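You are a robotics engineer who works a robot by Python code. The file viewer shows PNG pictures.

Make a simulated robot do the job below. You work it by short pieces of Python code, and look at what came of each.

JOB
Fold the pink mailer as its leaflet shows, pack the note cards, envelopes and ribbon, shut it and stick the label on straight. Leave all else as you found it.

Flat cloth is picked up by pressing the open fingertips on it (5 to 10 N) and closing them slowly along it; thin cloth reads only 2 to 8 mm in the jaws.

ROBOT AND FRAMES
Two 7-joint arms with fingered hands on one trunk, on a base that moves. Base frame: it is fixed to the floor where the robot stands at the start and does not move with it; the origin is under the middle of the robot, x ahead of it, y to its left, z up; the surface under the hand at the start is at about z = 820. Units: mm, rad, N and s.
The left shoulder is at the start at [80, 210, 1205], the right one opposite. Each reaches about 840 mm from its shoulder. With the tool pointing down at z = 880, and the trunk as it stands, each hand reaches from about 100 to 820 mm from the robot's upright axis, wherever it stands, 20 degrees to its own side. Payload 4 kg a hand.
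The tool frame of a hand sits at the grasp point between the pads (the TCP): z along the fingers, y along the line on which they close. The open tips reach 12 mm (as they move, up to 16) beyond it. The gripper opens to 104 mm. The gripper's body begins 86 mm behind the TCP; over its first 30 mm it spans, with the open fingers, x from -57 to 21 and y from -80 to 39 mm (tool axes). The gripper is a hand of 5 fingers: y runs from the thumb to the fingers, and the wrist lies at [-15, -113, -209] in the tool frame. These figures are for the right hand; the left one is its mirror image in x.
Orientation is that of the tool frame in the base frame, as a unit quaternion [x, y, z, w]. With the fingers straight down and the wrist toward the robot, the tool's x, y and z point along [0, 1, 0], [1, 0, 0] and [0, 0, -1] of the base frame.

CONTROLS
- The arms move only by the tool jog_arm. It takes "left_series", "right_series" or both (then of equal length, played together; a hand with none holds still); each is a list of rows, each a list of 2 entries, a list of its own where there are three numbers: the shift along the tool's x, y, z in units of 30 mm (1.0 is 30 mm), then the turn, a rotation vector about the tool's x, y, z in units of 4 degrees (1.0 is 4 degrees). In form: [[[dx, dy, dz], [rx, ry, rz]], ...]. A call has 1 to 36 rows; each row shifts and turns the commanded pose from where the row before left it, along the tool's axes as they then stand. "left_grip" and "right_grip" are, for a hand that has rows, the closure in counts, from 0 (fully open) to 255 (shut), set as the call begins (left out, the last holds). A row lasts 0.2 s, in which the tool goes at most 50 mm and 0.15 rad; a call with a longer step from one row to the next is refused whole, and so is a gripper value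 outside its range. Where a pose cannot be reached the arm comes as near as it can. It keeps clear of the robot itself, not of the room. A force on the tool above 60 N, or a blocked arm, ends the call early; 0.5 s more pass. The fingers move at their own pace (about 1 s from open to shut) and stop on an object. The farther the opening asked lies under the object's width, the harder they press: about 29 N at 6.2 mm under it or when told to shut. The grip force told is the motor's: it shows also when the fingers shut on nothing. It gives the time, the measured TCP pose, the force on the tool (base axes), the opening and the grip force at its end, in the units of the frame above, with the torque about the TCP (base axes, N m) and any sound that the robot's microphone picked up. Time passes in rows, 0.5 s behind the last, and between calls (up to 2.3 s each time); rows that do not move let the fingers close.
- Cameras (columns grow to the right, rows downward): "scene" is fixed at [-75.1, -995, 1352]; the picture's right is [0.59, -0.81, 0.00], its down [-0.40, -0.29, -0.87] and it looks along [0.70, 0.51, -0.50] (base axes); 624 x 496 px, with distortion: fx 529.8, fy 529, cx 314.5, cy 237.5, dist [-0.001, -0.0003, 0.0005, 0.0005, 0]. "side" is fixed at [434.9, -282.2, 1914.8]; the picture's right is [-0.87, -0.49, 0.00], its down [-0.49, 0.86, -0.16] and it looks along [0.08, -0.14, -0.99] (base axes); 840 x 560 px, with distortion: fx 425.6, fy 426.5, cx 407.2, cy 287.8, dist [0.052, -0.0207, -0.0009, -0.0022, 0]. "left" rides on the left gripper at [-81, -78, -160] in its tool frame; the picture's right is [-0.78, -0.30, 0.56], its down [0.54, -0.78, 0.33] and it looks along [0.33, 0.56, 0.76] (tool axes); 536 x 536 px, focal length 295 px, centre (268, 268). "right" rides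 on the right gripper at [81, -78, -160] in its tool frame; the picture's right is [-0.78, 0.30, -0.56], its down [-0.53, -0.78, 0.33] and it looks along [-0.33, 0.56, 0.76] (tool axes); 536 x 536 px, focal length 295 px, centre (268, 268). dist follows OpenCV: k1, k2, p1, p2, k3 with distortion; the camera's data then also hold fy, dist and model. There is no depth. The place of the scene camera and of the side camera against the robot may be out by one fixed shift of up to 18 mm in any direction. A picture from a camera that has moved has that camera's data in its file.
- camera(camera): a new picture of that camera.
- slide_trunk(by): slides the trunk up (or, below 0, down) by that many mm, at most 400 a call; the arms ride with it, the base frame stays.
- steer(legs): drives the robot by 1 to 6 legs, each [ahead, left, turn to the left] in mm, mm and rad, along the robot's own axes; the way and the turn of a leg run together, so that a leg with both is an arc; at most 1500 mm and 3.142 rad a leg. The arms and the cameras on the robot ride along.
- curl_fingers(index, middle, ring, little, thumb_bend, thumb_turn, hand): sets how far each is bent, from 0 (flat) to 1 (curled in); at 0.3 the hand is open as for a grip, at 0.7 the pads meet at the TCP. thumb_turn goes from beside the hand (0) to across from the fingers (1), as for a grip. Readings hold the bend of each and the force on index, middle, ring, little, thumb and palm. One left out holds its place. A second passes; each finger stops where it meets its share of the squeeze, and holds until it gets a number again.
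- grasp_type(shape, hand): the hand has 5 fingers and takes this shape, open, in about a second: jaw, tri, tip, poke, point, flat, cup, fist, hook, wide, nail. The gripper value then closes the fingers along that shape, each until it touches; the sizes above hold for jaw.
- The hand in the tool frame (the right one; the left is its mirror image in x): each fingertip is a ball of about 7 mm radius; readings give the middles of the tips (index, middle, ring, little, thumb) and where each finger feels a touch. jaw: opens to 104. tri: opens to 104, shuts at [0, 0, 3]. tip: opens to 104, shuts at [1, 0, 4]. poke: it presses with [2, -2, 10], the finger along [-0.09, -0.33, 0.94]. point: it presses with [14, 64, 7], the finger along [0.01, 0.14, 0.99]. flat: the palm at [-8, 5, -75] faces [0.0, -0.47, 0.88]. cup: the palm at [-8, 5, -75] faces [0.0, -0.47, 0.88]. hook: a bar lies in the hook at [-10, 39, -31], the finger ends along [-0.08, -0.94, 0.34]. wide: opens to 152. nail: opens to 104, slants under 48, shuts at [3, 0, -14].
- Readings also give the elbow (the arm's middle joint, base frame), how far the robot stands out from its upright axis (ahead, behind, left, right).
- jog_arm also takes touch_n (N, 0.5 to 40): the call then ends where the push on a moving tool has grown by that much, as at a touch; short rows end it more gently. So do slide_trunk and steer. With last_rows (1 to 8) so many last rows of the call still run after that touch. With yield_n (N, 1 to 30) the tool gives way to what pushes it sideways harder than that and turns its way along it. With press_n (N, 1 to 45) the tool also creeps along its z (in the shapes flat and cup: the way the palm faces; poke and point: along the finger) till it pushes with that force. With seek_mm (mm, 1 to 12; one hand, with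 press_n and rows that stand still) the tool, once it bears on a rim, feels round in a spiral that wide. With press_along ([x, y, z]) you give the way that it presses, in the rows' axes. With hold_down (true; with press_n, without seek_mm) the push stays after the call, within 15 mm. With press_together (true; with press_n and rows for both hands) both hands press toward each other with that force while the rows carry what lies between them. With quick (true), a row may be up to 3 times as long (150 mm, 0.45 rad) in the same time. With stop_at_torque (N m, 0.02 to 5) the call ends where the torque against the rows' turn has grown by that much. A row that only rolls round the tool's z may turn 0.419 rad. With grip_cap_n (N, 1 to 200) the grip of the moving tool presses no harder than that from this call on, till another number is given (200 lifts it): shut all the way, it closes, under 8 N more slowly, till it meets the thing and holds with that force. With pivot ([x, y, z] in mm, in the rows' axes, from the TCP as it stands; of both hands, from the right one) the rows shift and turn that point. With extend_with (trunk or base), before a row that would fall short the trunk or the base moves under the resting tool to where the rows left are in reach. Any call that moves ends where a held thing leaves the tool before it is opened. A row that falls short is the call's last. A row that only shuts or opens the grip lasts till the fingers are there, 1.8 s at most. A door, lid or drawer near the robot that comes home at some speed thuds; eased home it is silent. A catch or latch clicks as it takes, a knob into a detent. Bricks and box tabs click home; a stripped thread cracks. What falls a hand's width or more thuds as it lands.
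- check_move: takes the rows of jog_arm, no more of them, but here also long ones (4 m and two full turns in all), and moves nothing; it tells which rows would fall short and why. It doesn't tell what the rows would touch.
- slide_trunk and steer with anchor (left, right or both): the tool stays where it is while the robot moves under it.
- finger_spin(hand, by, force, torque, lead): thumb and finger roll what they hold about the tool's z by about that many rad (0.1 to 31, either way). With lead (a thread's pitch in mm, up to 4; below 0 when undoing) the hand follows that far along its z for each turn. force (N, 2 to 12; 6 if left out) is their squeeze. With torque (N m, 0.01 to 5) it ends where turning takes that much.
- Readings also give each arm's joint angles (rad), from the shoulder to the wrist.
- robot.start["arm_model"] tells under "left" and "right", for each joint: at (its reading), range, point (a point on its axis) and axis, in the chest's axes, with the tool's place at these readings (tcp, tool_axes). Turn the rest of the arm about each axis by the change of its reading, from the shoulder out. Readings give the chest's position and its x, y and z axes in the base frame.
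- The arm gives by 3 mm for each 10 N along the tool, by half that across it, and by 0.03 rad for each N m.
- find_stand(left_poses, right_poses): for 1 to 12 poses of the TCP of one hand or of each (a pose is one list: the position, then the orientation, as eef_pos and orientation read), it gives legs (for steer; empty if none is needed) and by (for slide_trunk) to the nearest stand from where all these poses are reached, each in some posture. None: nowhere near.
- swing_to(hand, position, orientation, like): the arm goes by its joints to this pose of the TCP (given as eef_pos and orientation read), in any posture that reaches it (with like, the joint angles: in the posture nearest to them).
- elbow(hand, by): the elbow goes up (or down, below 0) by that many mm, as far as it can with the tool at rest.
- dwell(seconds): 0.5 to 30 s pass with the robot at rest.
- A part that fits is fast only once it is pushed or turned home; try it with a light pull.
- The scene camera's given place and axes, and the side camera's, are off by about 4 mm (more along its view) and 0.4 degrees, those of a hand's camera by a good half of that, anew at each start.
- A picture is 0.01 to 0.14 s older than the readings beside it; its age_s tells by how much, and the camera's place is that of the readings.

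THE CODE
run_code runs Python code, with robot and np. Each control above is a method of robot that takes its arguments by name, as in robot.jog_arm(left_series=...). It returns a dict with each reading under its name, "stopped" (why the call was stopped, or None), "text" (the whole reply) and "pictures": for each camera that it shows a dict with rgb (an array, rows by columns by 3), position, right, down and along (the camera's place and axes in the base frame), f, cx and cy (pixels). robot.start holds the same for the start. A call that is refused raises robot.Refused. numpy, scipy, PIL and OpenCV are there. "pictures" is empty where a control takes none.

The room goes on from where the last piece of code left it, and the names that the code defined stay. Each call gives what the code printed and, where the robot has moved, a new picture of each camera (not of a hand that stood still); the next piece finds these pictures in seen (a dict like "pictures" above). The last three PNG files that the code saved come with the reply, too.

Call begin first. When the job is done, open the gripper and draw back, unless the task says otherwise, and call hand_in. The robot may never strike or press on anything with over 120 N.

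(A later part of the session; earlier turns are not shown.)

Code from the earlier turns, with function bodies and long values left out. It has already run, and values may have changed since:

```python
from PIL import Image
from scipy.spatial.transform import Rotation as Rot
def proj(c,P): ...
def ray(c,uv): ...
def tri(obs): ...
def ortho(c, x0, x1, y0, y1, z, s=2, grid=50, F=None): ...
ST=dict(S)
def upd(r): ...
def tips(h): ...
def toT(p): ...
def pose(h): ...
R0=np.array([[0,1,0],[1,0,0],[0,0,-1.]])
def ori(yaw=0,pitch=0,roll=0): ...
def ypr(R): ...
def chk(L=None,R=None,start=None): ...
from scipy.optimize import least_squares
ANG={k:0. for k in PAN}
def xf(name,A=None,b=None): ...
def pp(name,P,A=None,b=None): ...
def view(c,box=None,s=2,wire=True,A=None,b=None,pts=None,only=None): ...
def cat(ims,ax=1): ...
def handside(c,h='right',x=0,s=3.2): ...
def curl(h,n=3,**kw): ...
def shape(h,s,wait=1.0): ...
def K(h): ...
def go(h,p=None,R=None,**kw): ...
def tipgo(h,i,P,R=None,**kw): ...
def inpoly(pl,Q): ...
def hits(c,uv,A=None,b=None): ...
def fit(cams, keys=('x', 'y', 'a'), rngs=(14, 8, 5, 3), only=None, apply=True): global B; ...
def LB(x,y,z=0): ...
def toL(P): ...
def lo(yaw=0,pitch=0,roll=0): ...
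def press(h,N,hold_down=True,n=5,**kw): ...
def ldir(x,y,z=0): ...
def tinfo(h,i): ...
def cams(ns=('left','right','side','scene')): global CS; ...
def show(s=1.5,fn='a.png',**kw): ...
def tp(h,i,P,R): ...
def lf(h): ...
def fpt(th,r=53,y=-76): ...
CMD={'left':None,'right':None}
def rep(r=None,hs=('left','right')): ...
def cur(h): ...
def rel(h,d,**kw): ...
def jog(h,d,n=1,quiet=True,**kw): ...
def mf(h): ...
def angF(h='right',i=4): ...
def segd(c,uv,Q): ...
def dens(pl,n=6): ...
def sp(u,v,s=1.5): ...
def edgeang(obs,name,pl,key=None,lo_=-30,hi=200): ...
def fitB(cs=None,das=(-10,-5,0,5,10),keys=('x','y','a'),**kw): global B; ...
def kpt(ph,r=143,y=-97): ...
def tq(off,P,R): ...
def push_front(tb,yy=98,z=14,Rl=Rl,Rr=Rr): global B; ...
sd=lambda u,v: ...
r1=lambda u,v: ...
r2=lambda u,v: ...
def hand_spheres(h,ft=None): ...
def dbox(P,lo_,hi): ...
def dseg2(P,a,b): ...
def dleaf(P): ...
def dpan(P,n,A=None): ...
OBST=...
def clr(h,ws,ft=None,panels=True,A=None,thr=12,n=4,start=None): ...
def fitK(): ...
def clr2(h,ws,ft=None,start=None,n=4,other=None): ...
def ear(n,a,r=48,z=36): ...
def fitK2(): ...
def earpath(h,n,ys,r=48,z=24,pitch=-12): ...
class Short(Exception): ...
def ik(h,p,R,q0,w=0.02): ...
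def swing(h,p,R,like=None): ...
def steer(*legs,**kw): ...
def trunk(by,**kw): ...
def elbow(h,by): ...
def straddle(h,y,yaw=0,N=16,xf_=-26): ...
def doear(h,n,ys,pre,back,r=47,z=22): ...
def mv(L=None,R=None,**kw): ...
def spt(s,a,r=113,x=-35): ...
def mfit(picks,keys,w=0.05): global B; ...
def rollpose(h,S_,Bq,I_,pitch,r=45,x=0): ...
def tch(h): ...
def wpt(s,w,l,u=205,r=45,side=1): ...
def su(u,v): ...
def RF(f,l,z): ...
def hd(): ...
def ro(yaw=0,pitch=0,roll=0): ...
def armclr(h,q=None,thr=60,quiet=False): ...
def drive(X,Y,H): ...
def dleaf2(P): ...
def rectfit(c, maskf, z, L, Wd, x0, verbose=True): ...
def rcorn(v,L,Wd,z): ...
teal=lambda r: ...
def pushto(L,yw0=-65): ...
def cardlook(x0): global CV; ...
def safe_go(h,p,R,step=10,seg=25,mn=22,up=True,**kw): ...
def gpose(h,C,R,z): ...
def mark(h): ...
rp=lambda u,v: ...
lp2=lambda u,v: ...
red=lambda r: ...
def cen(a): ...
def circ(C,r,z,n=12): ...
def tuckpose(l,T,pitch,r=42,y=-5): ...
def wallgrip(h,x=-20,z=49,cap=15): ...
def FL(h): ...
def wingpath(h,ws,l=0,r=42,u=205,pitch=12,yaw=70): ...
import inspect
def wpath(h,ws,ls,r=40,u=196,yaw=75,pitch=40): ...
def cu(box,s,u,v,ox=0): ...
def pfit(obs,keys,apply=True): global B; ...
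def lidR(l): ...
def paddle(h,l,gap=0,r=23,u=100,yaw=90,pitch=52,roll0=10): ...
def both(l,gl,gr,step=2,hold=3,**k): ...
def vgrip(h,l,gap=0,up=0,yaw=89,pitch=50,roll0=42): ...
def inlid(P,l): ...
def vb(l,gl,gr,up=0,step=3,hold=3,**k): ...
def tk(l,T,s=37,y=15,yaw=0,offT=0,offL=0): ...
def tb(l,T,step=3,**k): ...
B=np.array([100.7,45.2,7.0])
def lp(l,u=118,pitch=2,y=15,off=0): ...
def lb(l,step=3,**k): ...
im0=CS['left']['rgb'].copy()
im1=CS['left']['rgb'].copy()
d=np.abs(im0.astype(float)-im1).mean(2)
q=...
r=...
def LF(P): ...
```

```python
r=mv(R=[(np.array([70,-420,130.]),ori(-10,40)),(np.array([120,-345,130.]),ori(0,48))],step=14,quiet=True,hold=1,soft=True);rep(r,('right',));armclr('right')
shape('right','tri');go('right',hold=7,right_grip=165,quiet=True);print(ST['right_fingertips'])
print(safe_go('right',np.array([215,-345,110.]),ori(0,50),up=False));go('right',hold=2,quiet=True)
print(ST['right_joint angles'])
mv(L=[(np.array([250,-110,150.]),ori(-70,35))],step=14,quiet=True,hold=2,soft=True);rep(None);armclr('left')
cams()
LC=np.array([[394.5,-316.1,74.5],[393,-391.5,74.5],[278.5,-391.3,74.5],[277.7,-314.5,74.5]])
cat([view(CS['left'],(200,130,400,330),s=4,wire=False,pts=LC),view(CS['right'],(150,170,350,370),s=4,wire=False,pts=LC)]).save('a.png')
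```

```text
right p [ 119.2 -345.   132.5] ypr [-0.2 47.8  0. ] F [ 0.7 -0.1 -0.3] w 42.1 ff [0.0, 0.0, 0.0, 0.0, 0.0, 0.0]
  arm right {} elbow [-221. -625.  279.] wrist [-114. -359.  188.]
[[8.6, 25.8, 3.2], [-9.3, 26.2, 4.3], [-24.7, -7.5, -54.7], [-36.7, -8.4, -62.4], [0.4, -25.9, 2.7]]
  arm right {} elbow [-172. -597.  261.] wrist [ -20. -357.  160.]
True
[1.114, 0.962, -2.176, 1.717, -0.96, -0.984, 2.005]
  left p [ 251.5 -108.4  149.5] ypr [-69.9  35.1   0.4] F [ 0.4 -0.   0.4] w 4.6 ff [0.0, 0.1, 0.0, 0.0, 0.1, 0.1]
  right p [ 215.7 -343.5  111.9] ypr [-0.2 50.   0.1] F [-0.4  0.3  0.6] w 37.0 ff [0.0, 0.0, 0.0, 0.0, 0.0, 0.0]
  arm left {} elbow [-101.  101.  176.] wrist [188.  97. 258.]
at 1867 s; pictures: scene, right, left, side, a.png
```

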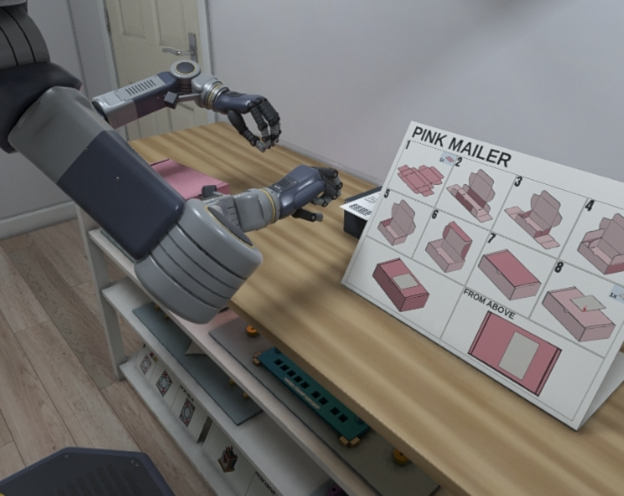

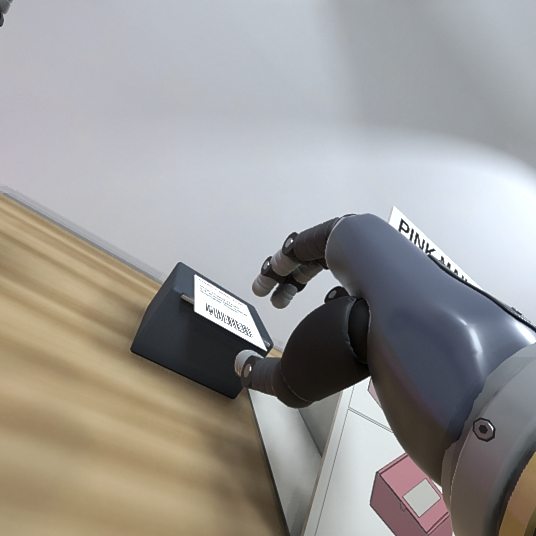

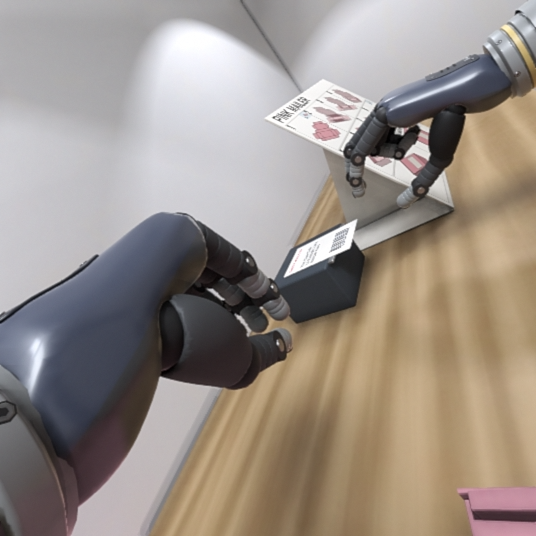

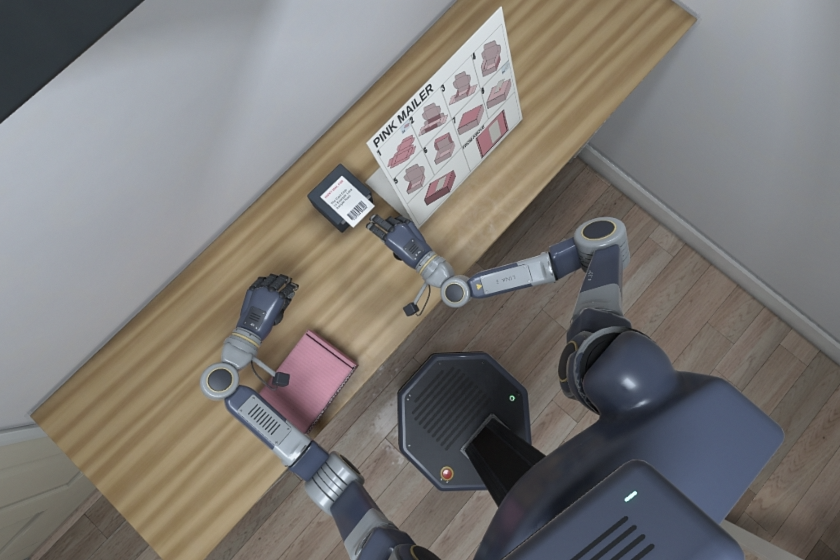

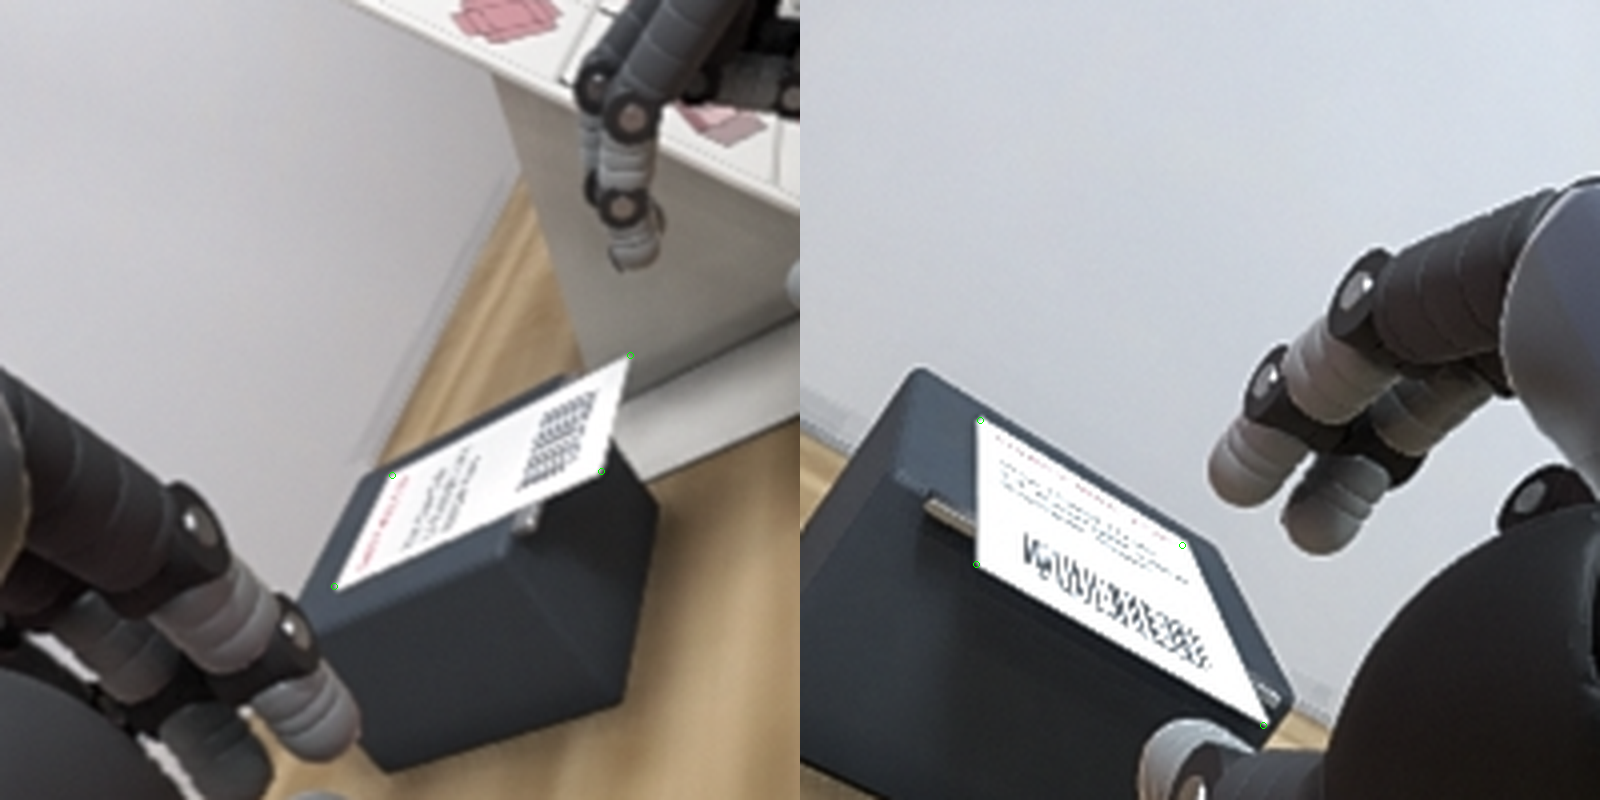

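```python
bl,br=(200,130),(150,170);cL,cR=CS['left'],CS['right']
print(tri([(cL,cu(bl,4,527,520)),(cR,cu(br,4,930,505,800))]))
for a,b in(((338,591),(978,416)),((601,472),(977,565)),((630,355),(1268,725)),((394,476),(1184,543))):
    print(tri([(cL,cu(bl,4,*a)),(cR,cu(br,4,*b,800))]))
go('right',hold=6,right_grip=200,quiet=True);print(ST['right_fingertips'])
C0=np.array([0,0,3.]);RP=ori(0,60)
print(safe_go('right',*tq(C0,[255,-353,76],RP),up=False,mn=12))
r=go('right',*tq(C0,[293,-353,74.5],RP),step=4,quiet=True,hold=3,touch_n=2);rep(r,('right',));armclr('right');print(tips('right').round(1).tolist())
cams()
cat([view(CS['left'],(280,160,440,320),s=5,wire=False,pts=LC),view(CS['right'],(170,230,330,390),s=5,wire=False,pts=LC)]).save('a.png')
```

```text
(array([ 303.62, -303.99,   73.46]), [0.8521131785951263, 0.8521131785950576])
(array([ 392.82, -314.12,   74.61]), [1.2350736547501657, 1.2350736547502452])
(array([ 277.98, -314.69,   74.32]), [0.16663385755733823, 0.16663385755737284])
(array([ 278.97, -392.32,   74.59]), [0.2897079831242452, 0.2897079831242643])
(array([ 392.17, -391.06,   74.8 ]), [0.845670552010244, 0.8456705520102554])
[[8.4, 18.5, 4.3], [-9.4, 17.7, 3.6], [-24.7, -7.5, -54.7], [-36.9, -7.0, -61.3], [-0.7, -18.8, 3.3]]
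  arm right {'table': (24, 'wrist')} elbow [-154. -568.  234.] wrist [  12. -366.   86.]
True
  right p [ 290.8 -352.5   77.1] ypr [ 0.2 59.9 -0.4] F [ 0.1  0.5 -0.5] w 22.4 ff [0.0, 0.0, 0.0, 0.1, 0.0, 0.0]
  arm right {'table': (22, 'wrist')} elbow [-130. -554.  235.] wrist [  50. -366.   84.]
[[303.8, -344.1, 90.9], [302.8, -361.9, 90.7], [239.7, -377.1, 98.1], [234.2, -389.2, 101.9], [284.3, -353.3, 59.2]]
at 1874 s; pictures: scene, right, side, a.png
```

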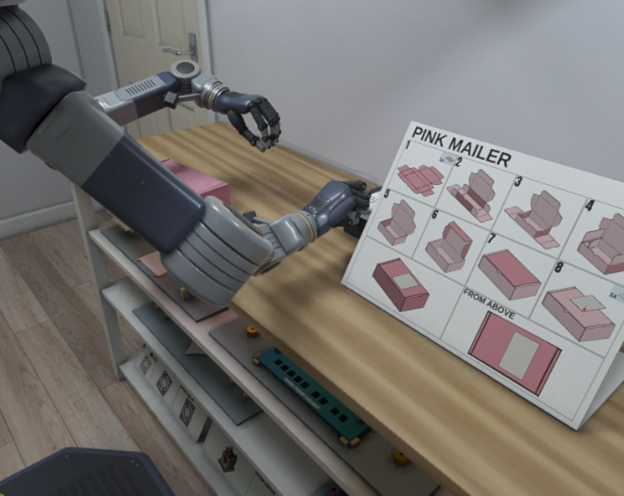

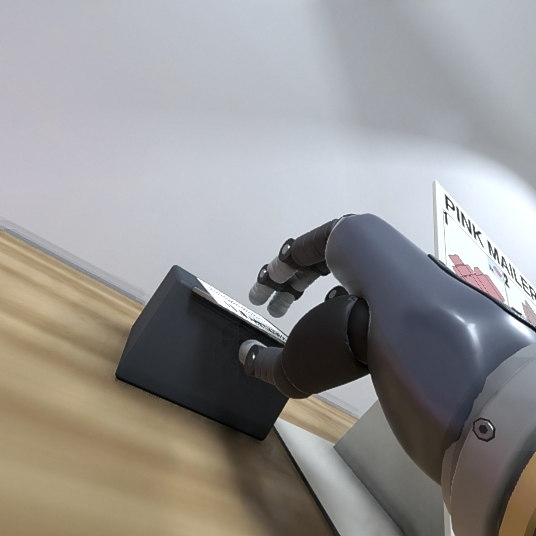

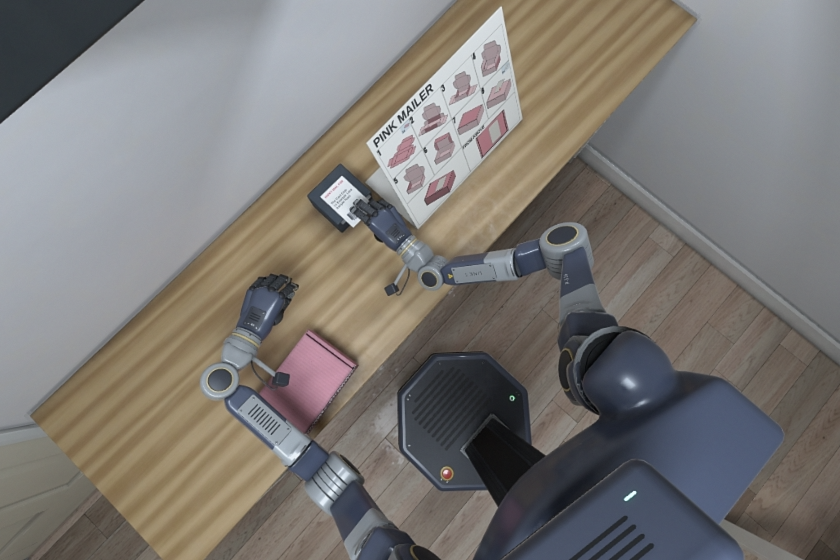

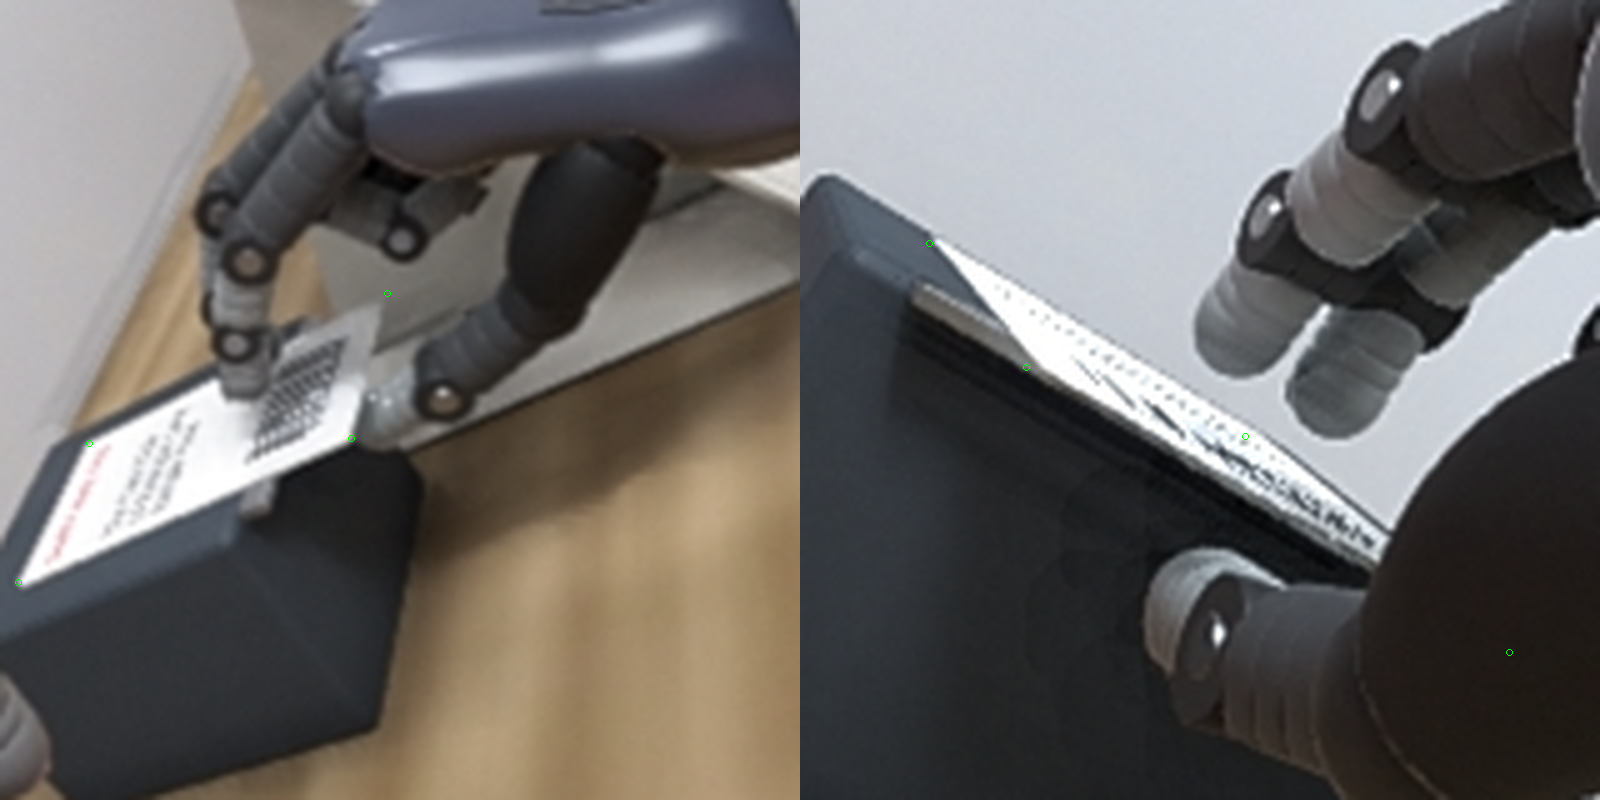

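```python
go('right',hold=4,right_grip=228,grip_cap_n=7,quiet=True);print(tips('right')[[0,1,4]].round(1).tolist())
r=go('right',hold=10,right_grip=255,grip_cap_n=7,quiet=True);rep(r,('right',));print(tips('right')[[0,1,4]].round(1).tolist(),ST['right_fingertips'],mf('right'))
cams()
cat([view(CS['left'],(280,160,440,320),s=5,wire=False,pts=LC),view(CS['right'],(170,230,330,390),s=5,wire=False,pts=LC)]).save('a.png')
```

```text
[[300.4, -343.7, 86.8], [300.6, -361.0, 85.7], [287.0, -352.7, 62.4]]
  right p [ 290.9 -352.7   77.6] ypr [-0.1 60.4 -0.1] F [ 1.4 -0.2  2.2] w 1.0 ff [5.5, 4.0, 0.1, 0.0, 7.5, 0.0]
[[297.5, -343.2, 80.9], [297.6, -361.6, 82.0], [288.4, -351.6, 69.4]] [[9.5, 6.1, 4.1], [-8.9, 7.1, 3.7], [-25.1, -4.1, -64.9], [-37.4, -4.7, -71.3], [1.1, -8.4, 1.9]] [ 0.5 -0.2  1.1]
at 1878 s; pictures: scene, right, side, a.png
```

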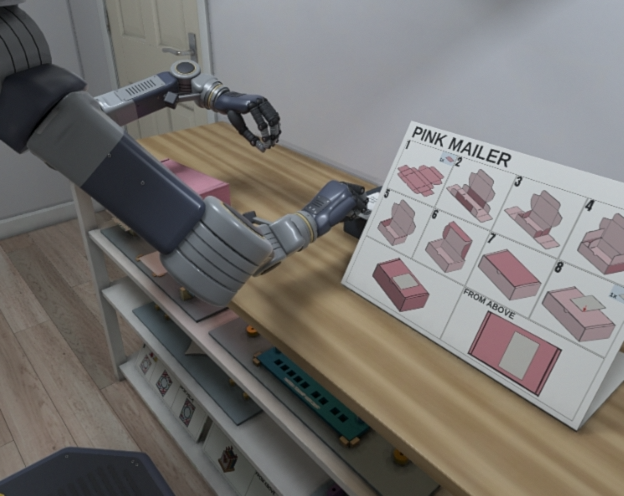

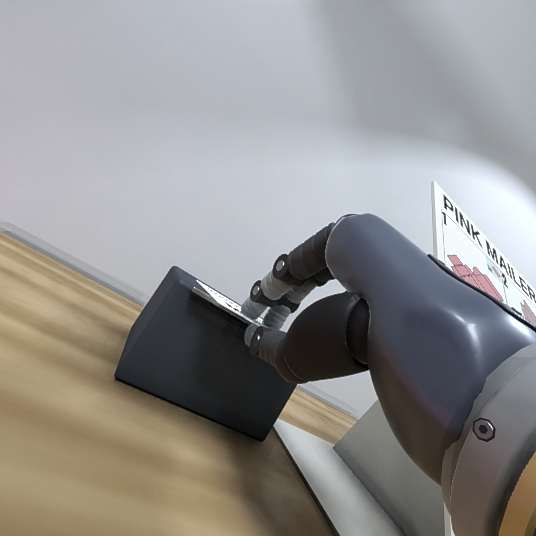

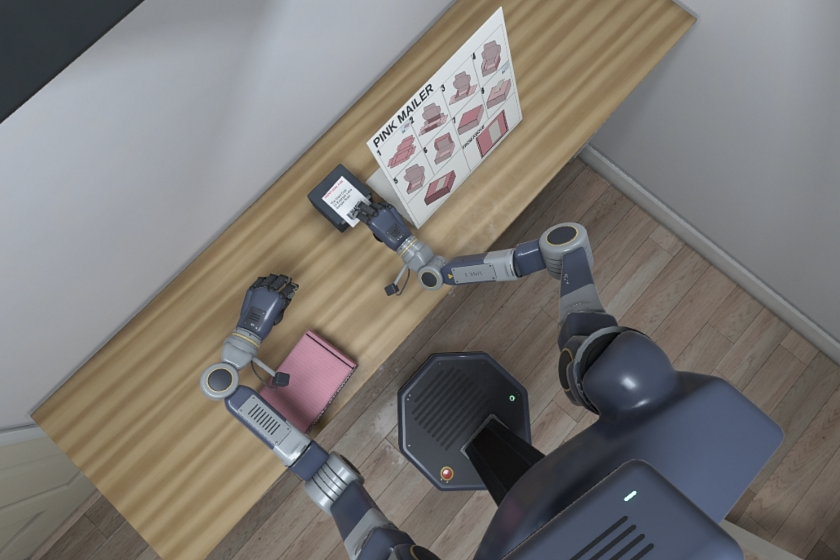

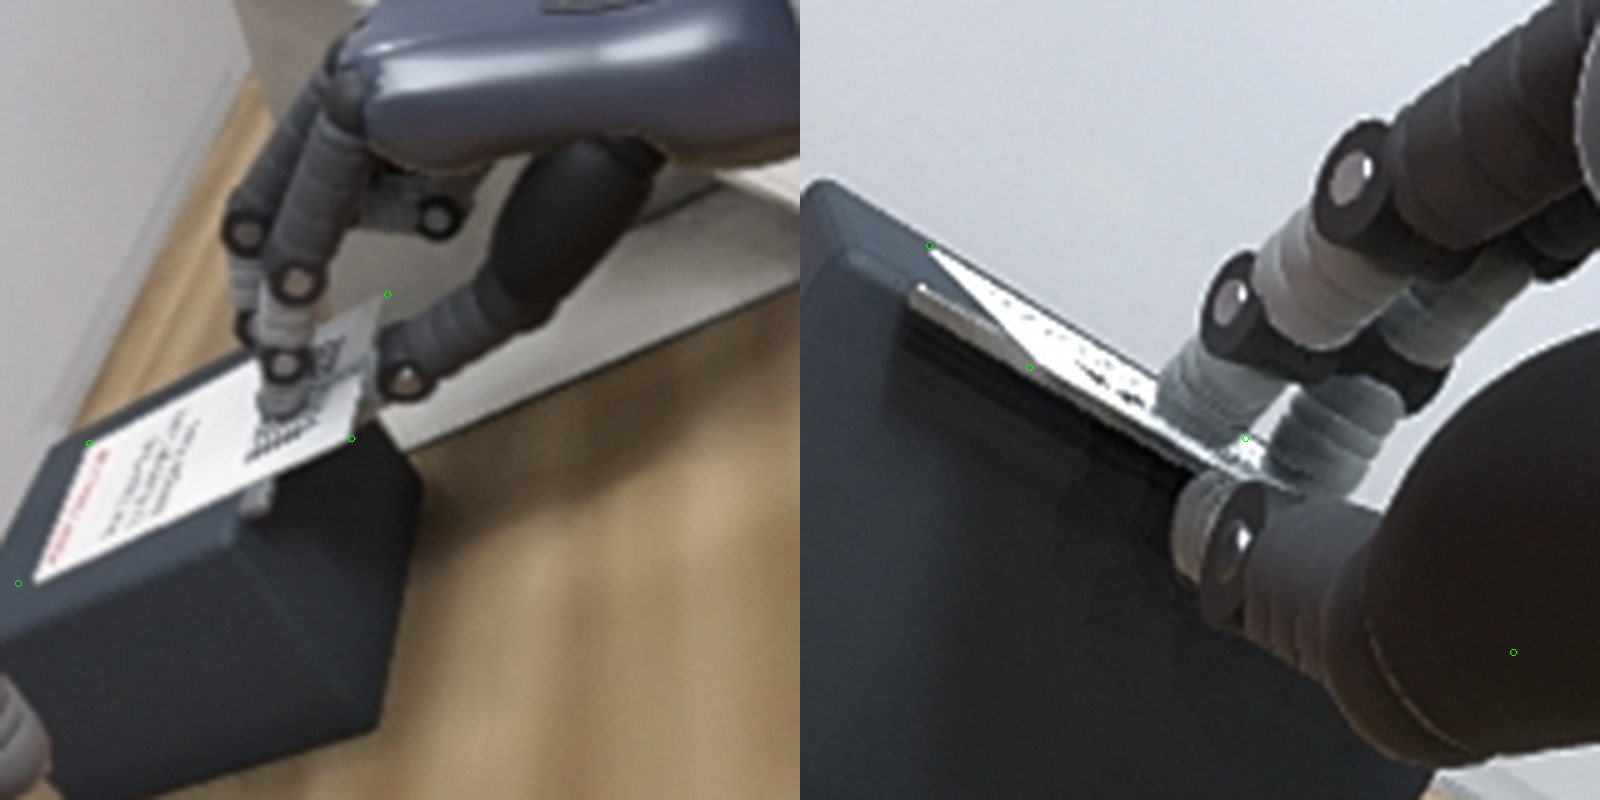

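```python
CMD['right']=None
for X,Z,p in((293,80,61),(293,88,63),(294,100,66),(294,115,69)):
    r=go('right',*tq(C0,[X,-353,Z],ori(0,p)),step=3,rstep=0.03,quiet=True,hold=3,keep=True)
    print(Z,mf('right').round(1),ST['right_finger forces'],ST['right_gripper_width'],r['stopped'])
    if r['stopped'] or np.linalg.norm(mf('right'))>5: break
cams()
cat([view(CS['left'],(260,120,440,300),s=4.4,wire=False,pts=LC),view(CS['right'],(130,210,330,410),s=4,wire=False,pts=LC)]).save('a.png')
```

```text
80 [ 0.3 -0.2  1.4] [4.4, 3.0, 0.0, 0.0, 6.1, 0.0] 1.6 None
88 [ 0.5 -0.1  0.4] [3.3, 1.7, 0.0, 0.1, 4.6, 0.1] 1.1 None
100 [ 0.3  0.1 -0. ] [2.7, 1.8, 0.0, 0.0, 4.6, 0.0] 1.0 None
115 [ 0.3 -0.4 -0.1] [2.6, 2.1, 0.1, 0.1, 4.7, 0.0] 1.0 None
at 1884 s; pictures: scene, right, side, a.png
```

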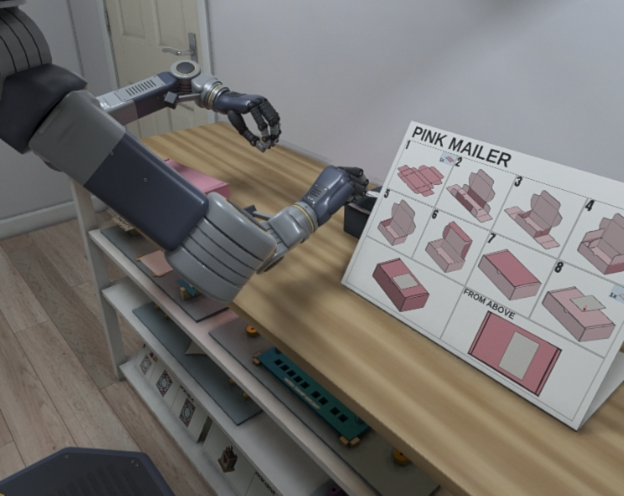

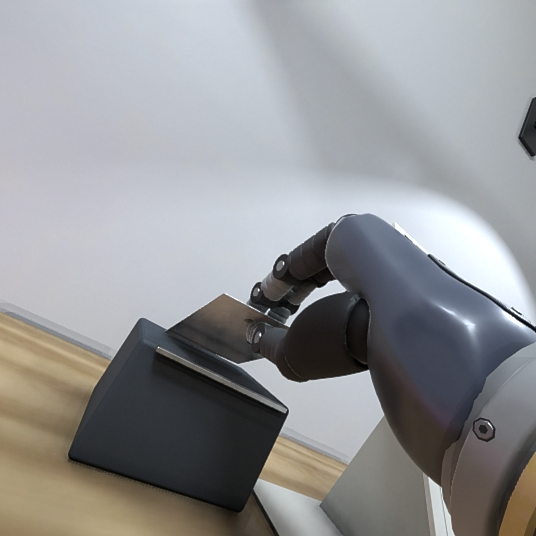

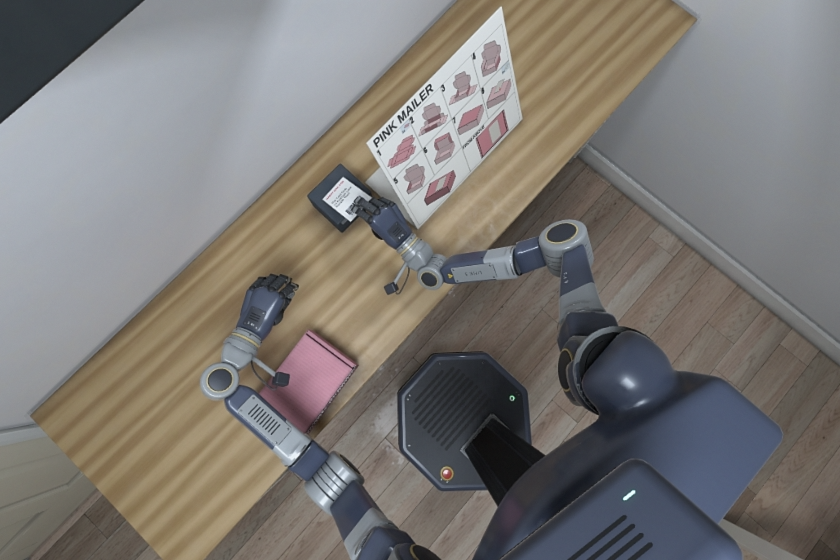

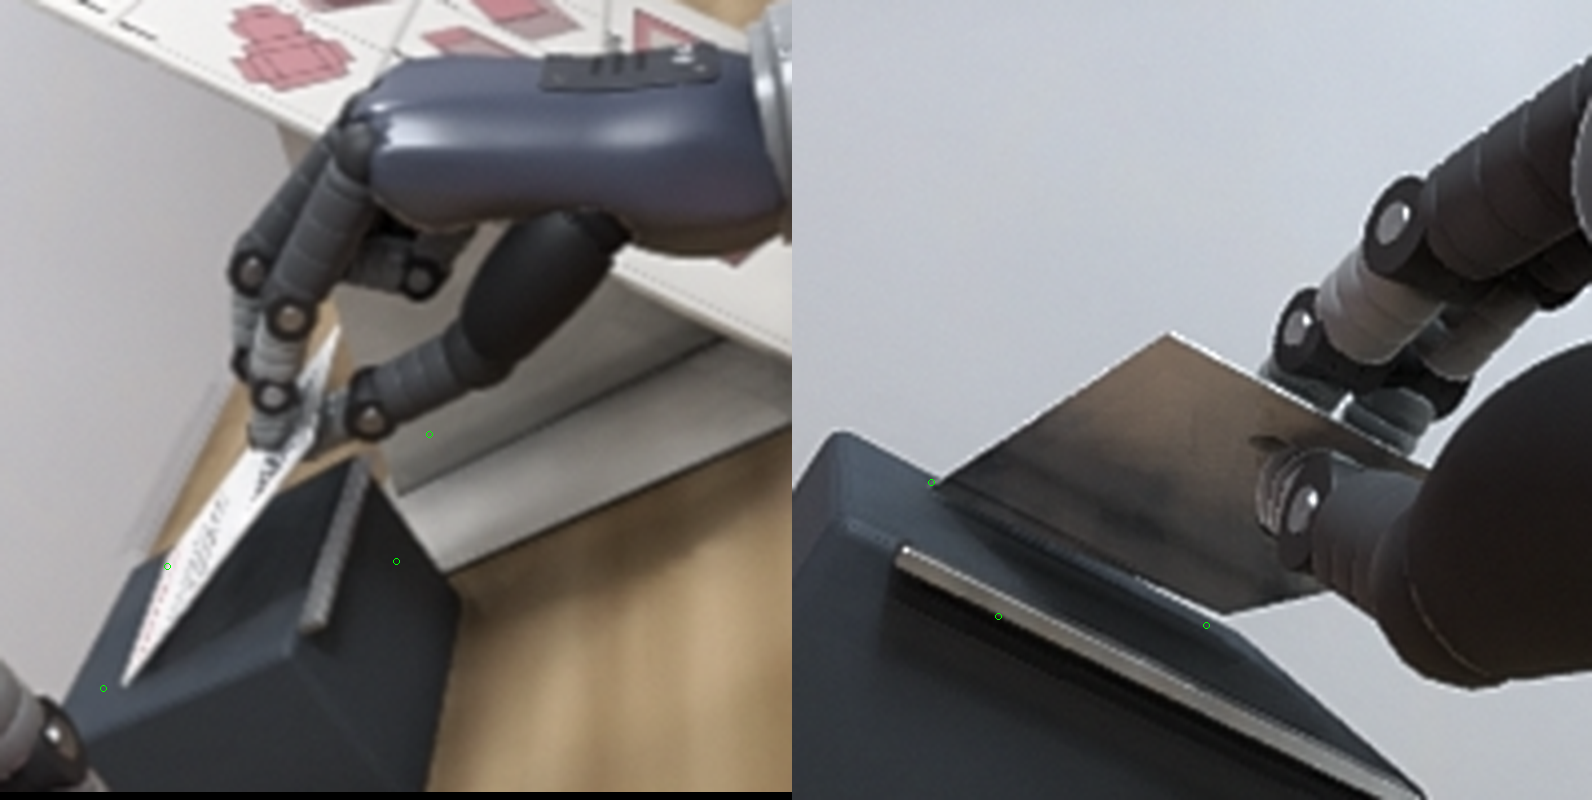

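```python
for X,Z,p in((294,135,72),(290,165,74)):
    r=go('right',*tq(C0,[X,-353,Z],ori(0,p)),step=5,rstep=0.03,quiet=True,hold=2,keep=True)
    print(Z,mf('right').round(1),ST['right_finger forces'],ST['right_gripper_width'],r['stopped'])
go('right',hold=3,right_grip=255,grip_cap_n=10,quiet=True);print(ST['right_finger forces'],ST['right_fingertips'])
cams()
cat([view(CS['left'],(260,100,440,280),s=4.4,wire=False),view(CS['right'],(130,210,330,410),s=4,wire=False)]).save('a.png')
view(CS['side'],(300,150,400,250),s=8,wire=False).save('b.png')
```

```text
135 [-0.   0.3  0.4] [2.6, 2.2, 0.0, 0.0, 4.7, 0.0] 1.0 None
165 [-0.3  0.4  0.1] [2.6, 2.2, 0.0, 0.0, 4.7, 0.0] 1.0 None
[3.8, 3.1, 0.1, 0.0, 7.0, 0.0] [[8.1, 4.0, 4.0], [-8.5, 5.6, 3.1], [-25.1, -4.1, -64.9], [-37.4, -4.7, -71.3], [-0.2, -5.4, 1.9]]
at 1889 s; pictures: scene, right, side, a.png, b.png
```

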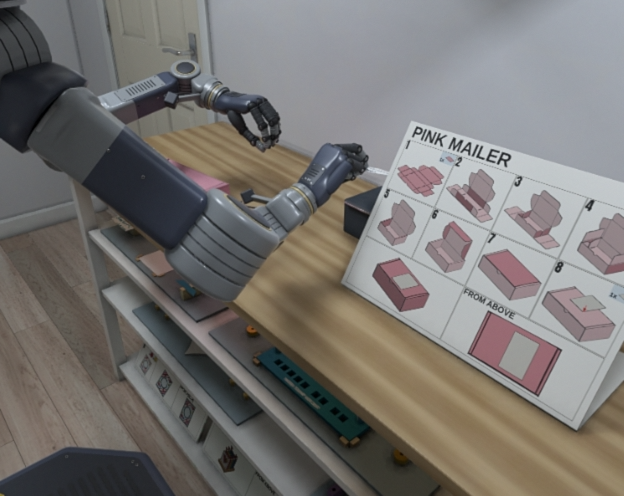

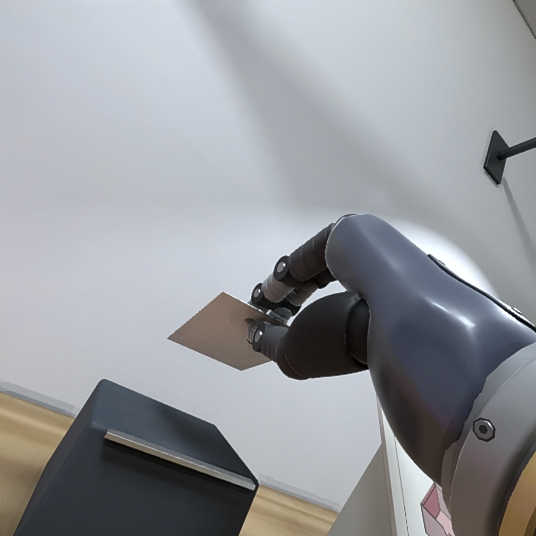

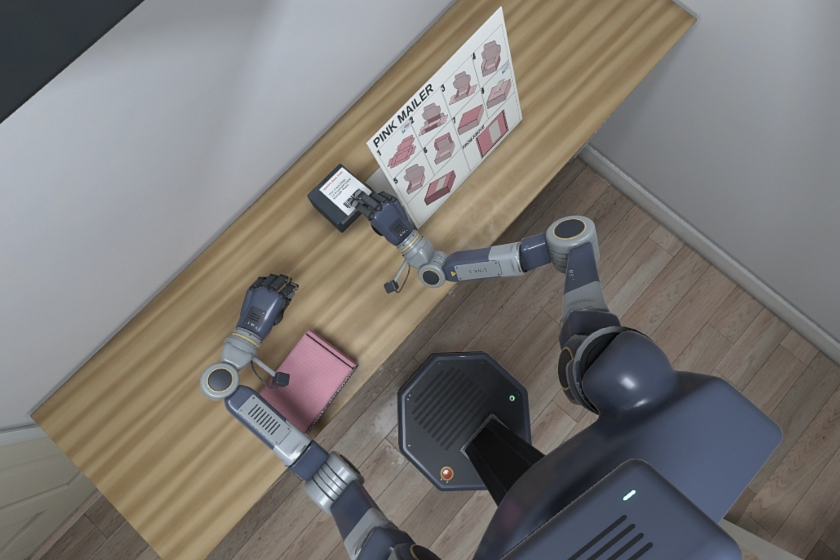

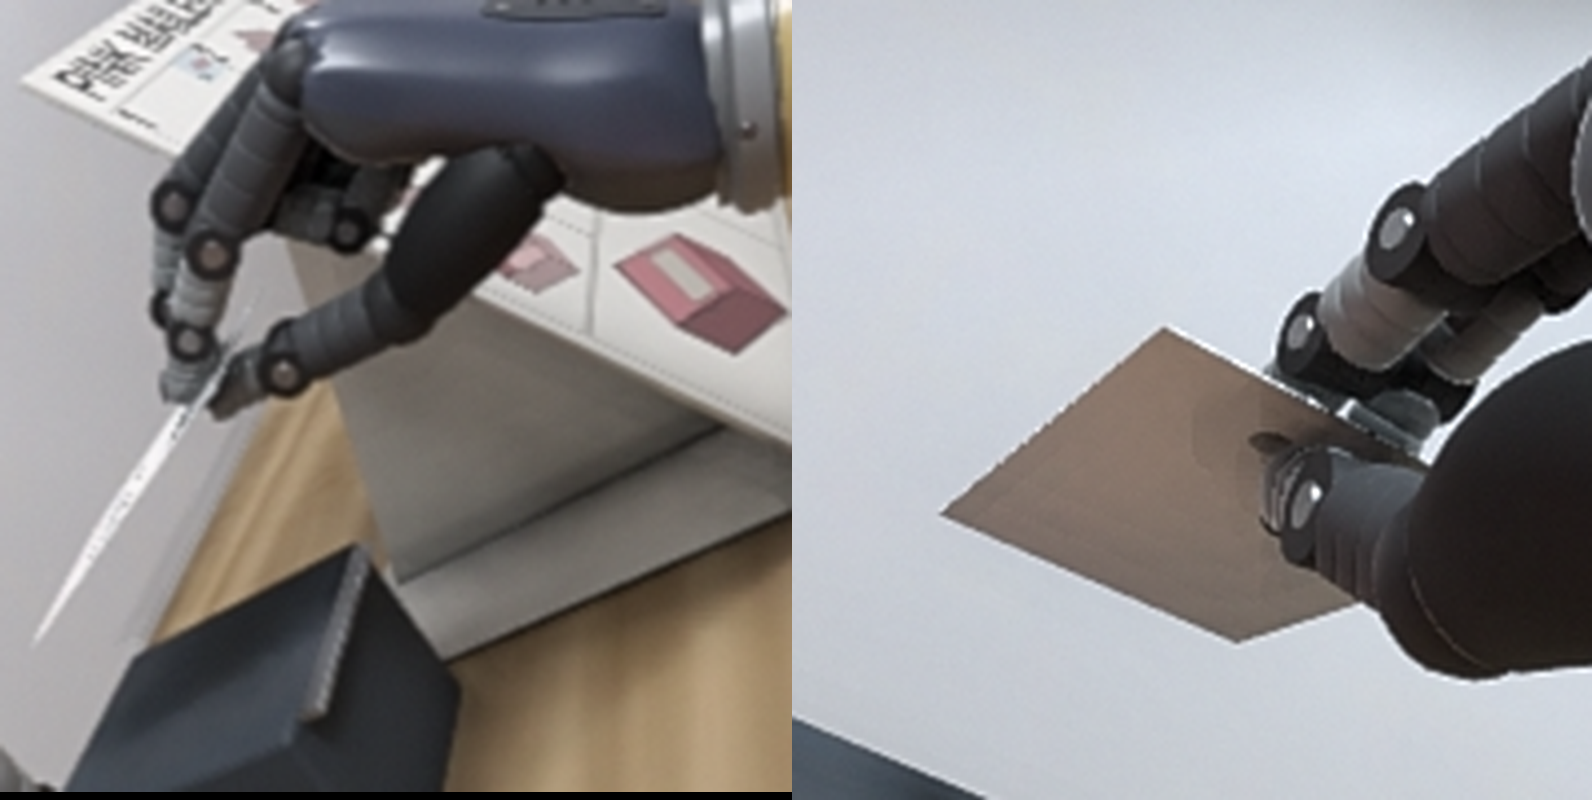

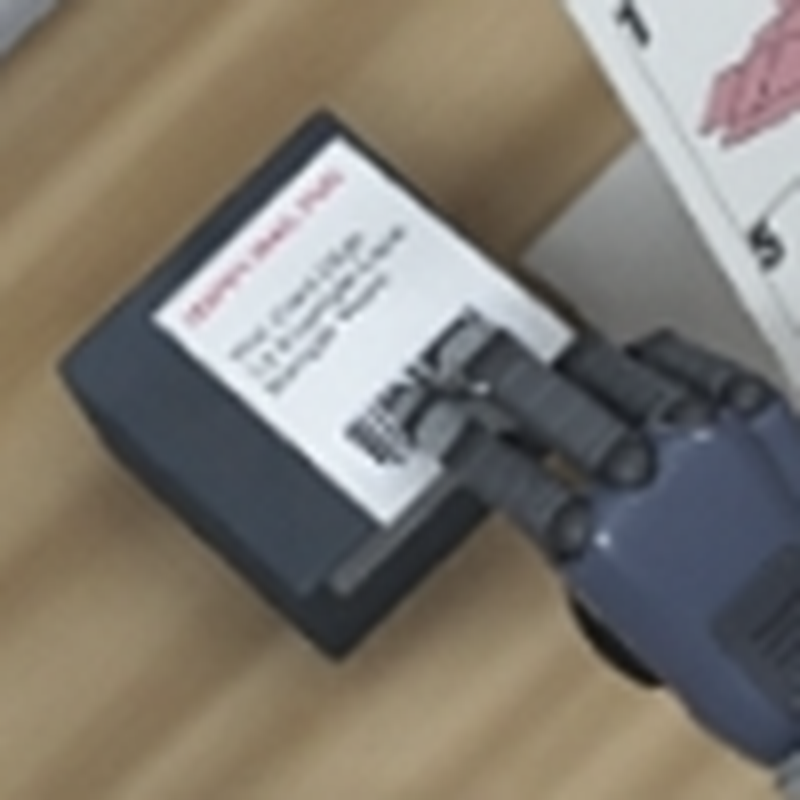

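```python
LL,LW=115.5,77.
LCN={'fl':(LL/2,LW/2),'fr':(LL/2,-LW/2),'nl':(-LL/2,LW/2),'nr':(-LL/2,-LW/2)}
def labworld(v,PR=None):
    p,R=PR or pose('right');Rl=R@R0.T@Rot.from_euler('y',90,degrees=True).as_matrix()@Rot.from_euler('ZYX',v[3:],degrees=True).as_matrix() if False else R@RLB@Rot.from_euler('ZYX',v[3:],degrees=True).as_matrix()
    return p+R@v[:3],Rl
RLB=np.array([[0,1,0],[0,0,1],[1,0,0.]])  # label x = tool z, label y = tool x, label z = tool y
def labpts(v,PR=None,ks=('fl','fr','nr','nl')):
    c,Rl=labworld(v,PR);return c+np.array([[*LCN[k],0] for k in ks])@Rl.T
def labfit(obs,v0,w=0.03):
    def res(v):
        o=[]
        for c,k,uv in obs:
            if len(k)==2:
                Q=labpts(v,ks=[k]);o+=list((proj(c,Q)[0]-uv)*np.linalg.norm(Q[0]-c['position'])/c['f'])
            else:
                Q=labpts(v,ks=k.split('-'));nn=np.cross(ray(c,uv)[0],Q[1]-Q[0]);o.append((Q[0]-c['position'])@nn/np.linalg.norm(nn))
        return np.r_[o,(v-v0)*w]
    s=least_squares(res,np.array(v0,float));print('label',s.x.round(1),s.fun[:-6].round(1));return s.x
cL,cR=CS['left'],CS['right'];b_=(130,210)
VL=labfit([(cR,'fl',cu(b_,4,942,515,792)),(cR,'nl',cu(b_,4,1163,326,792)),(cR,'fr',cu(b_,4,1240,643,792)),(cR,'fr-nr',cu(b_,4,1355,604,792)),(cR,'nl-nr',cu(b_,4,1420,460,792)),(cL,'fl',cu((260,100),4.4,33,645))],[0,-4,45,0,6,0])
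print(labpts(VL).round(1))
mv(R=[tq(C0,[230,-300,180],ori(0,74))],L=[(np.array([200,20,200.]),ori(-60,30))],step=8,quiet=True,hold=1)
armclr('right');armclr('left');print(ST['right_finger forces'])
```

```text
label [-2.5 -1.7 43.2 -3.   3.5 -3.2] [-0.3  0.   0.   0.1  0.2  0.   0.1 -0.1 -0.2 -0.1]
[[ 384.  -319.9  128. ]
 [ 381.9 -396.7  133.1]
 [ 273.4 -391.2  172.5]
 [ 275.5 -314.4  167.5]]
  arm right {} elbow [-148. -563.  232.] wrist [  -9. -315.  133.]
  arm left {} elbow [-134.  135.  163.] wrist [110. 204. 326.]
[4.0, 3.6, 0.0, 0.1, 7.6, 0.1]
at 1893 s; pictures: scene, right, left, side
```

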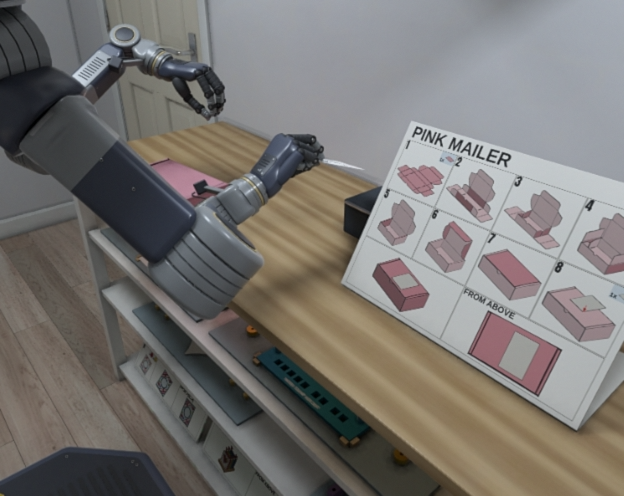

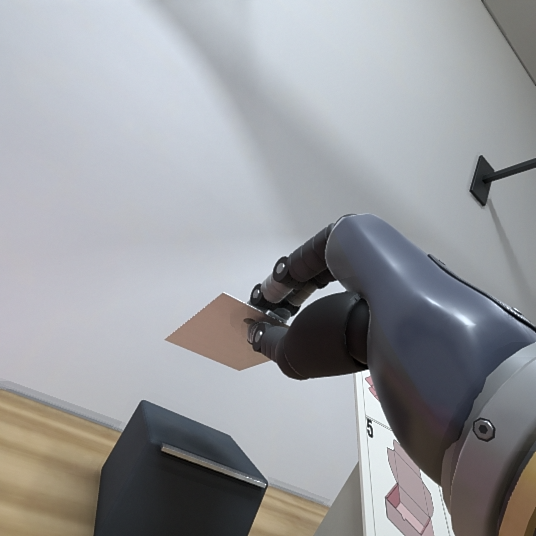

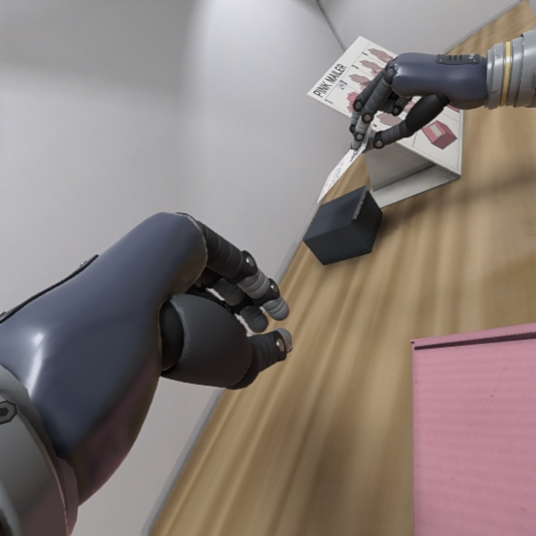

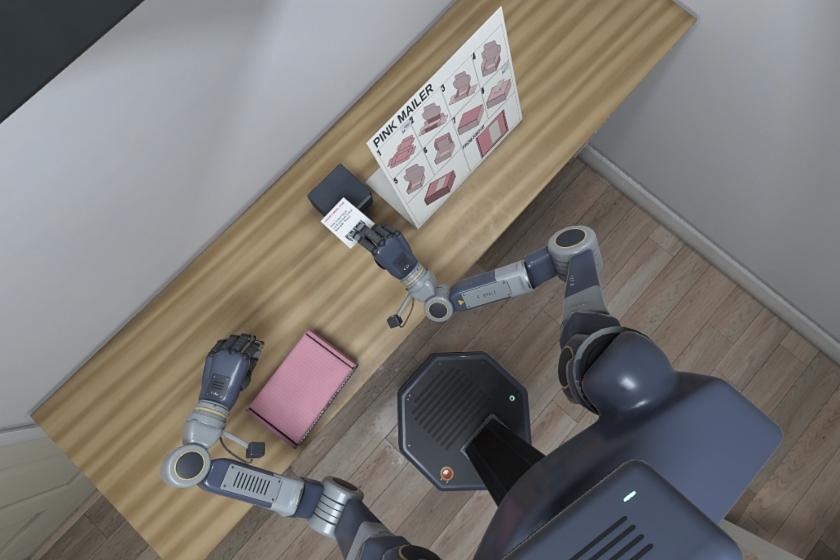

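```python
print(toT(np.array([0,0,820.])).round(0))
drive(-485,125,0);CMD['left']=CMD['right']=None
def place(tilt=16,h=0,dx=0,dy=0,dyaw=0,v=None):
    v=VL if v is None else v
    Rl=Rot.from_euler('ZY',[B[2]+dyaw,tilt],degrees=True).as_matrix()
    far=LB(LL/2+dx,-19.5+dy,66.4+h);c=far-Rl@[LL/2,0,0]
    R_=Rl@(RLB@Rot.from_euler('ZYX',v[3:],degrees=True).as_matrix()).T
    return c-R_@v[:3],R_
for t in(20,16,13):
    w=place(t);q,e=ik('right',*w,ST['right_joint angles']);print(t,toL(w[0]).round(0),ypr(w[1]).round(0),q.round(2),round(e,2),armclr('right',q,quiet=True,thr=90),end='');clr('right',w,thr=25)
chk(R=[place(16,40),place(16,0)])
```

```text
[-521.    0.    0.]
  left p [ 68.9 298.3 201. ] ypr [-60.1  30.   -0.1] F [ 0.   0.4 -0.6] w 4.6 ff [0.0, 0.1, 0.1, 0.0, 0.0, 0.1]
  right p [ 94.8 -21.8 182. ] ypr [ 0.1 73.4 -0. ] F [-0.4  0.9  1.1] w 0.0 ff [4.0, 3.6, 0.0, 0.0, 7.6, 0.0]
  chest [-477.76  124.58  421.1 ] 0.2
  axis [-481.  124.    0.]
20 [-38. -19. 100.] [-4. 73. 13.] [ 0.85  0.75 -2.24  1.34 -1.53 -1.32  2.46] 0.0 {'table': (76, 'j7'), 'lid': (90, 'j7'), 'T': (90, 'j7'), 'F': (86, 'j7')}  clr right {'F': (11.6, 'th', 0), 'lid': (13.8, 'th', 0), 'T': (14.1, 'th', 0)}
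16 [-40. -19.  93.] [-7. 77. 17.] [ 0.8   0.72 -2.24  1.24 -1.58 -1.41  2.53] 0.0 {'table': (65, 'j7'), 'lid': (89, 'j7'), 'T': (89, 'j7'), 'F': (86, 'j7')}  clr right {'F': (3.4, 'th', 0), 'lid': (5.2, 'th', 0), 'T': (5.4, 'th', 0)}
13 [-41. -19.  88.] [-11.  80.  21.] [ 0.75  0.69 -2.22  1.15 -1.61 -1.47  2.58] 0.0 {'table': (58, 'j7'), 'lid': (90, 'j7'), 'T': (89, 'j7'), 'F': (85, 'j7')}  clr right {'F': (-2.3, 'th', 0), 'lid': (-1.3, 'th', 0), 'T': (-1.1, 'th', 0)}
every row is in reach
right fingertips at the last pose, as now bent (base frame): [[578.0, -108.0, 916.0], [575.0, -126.0, 916.0], [506.0, -138.0, 921.0], [499.0, -149.0, 920.0], [573.0, -117.0, 907.0]]
at 1896 s; pictures: scene, right, left, side
```

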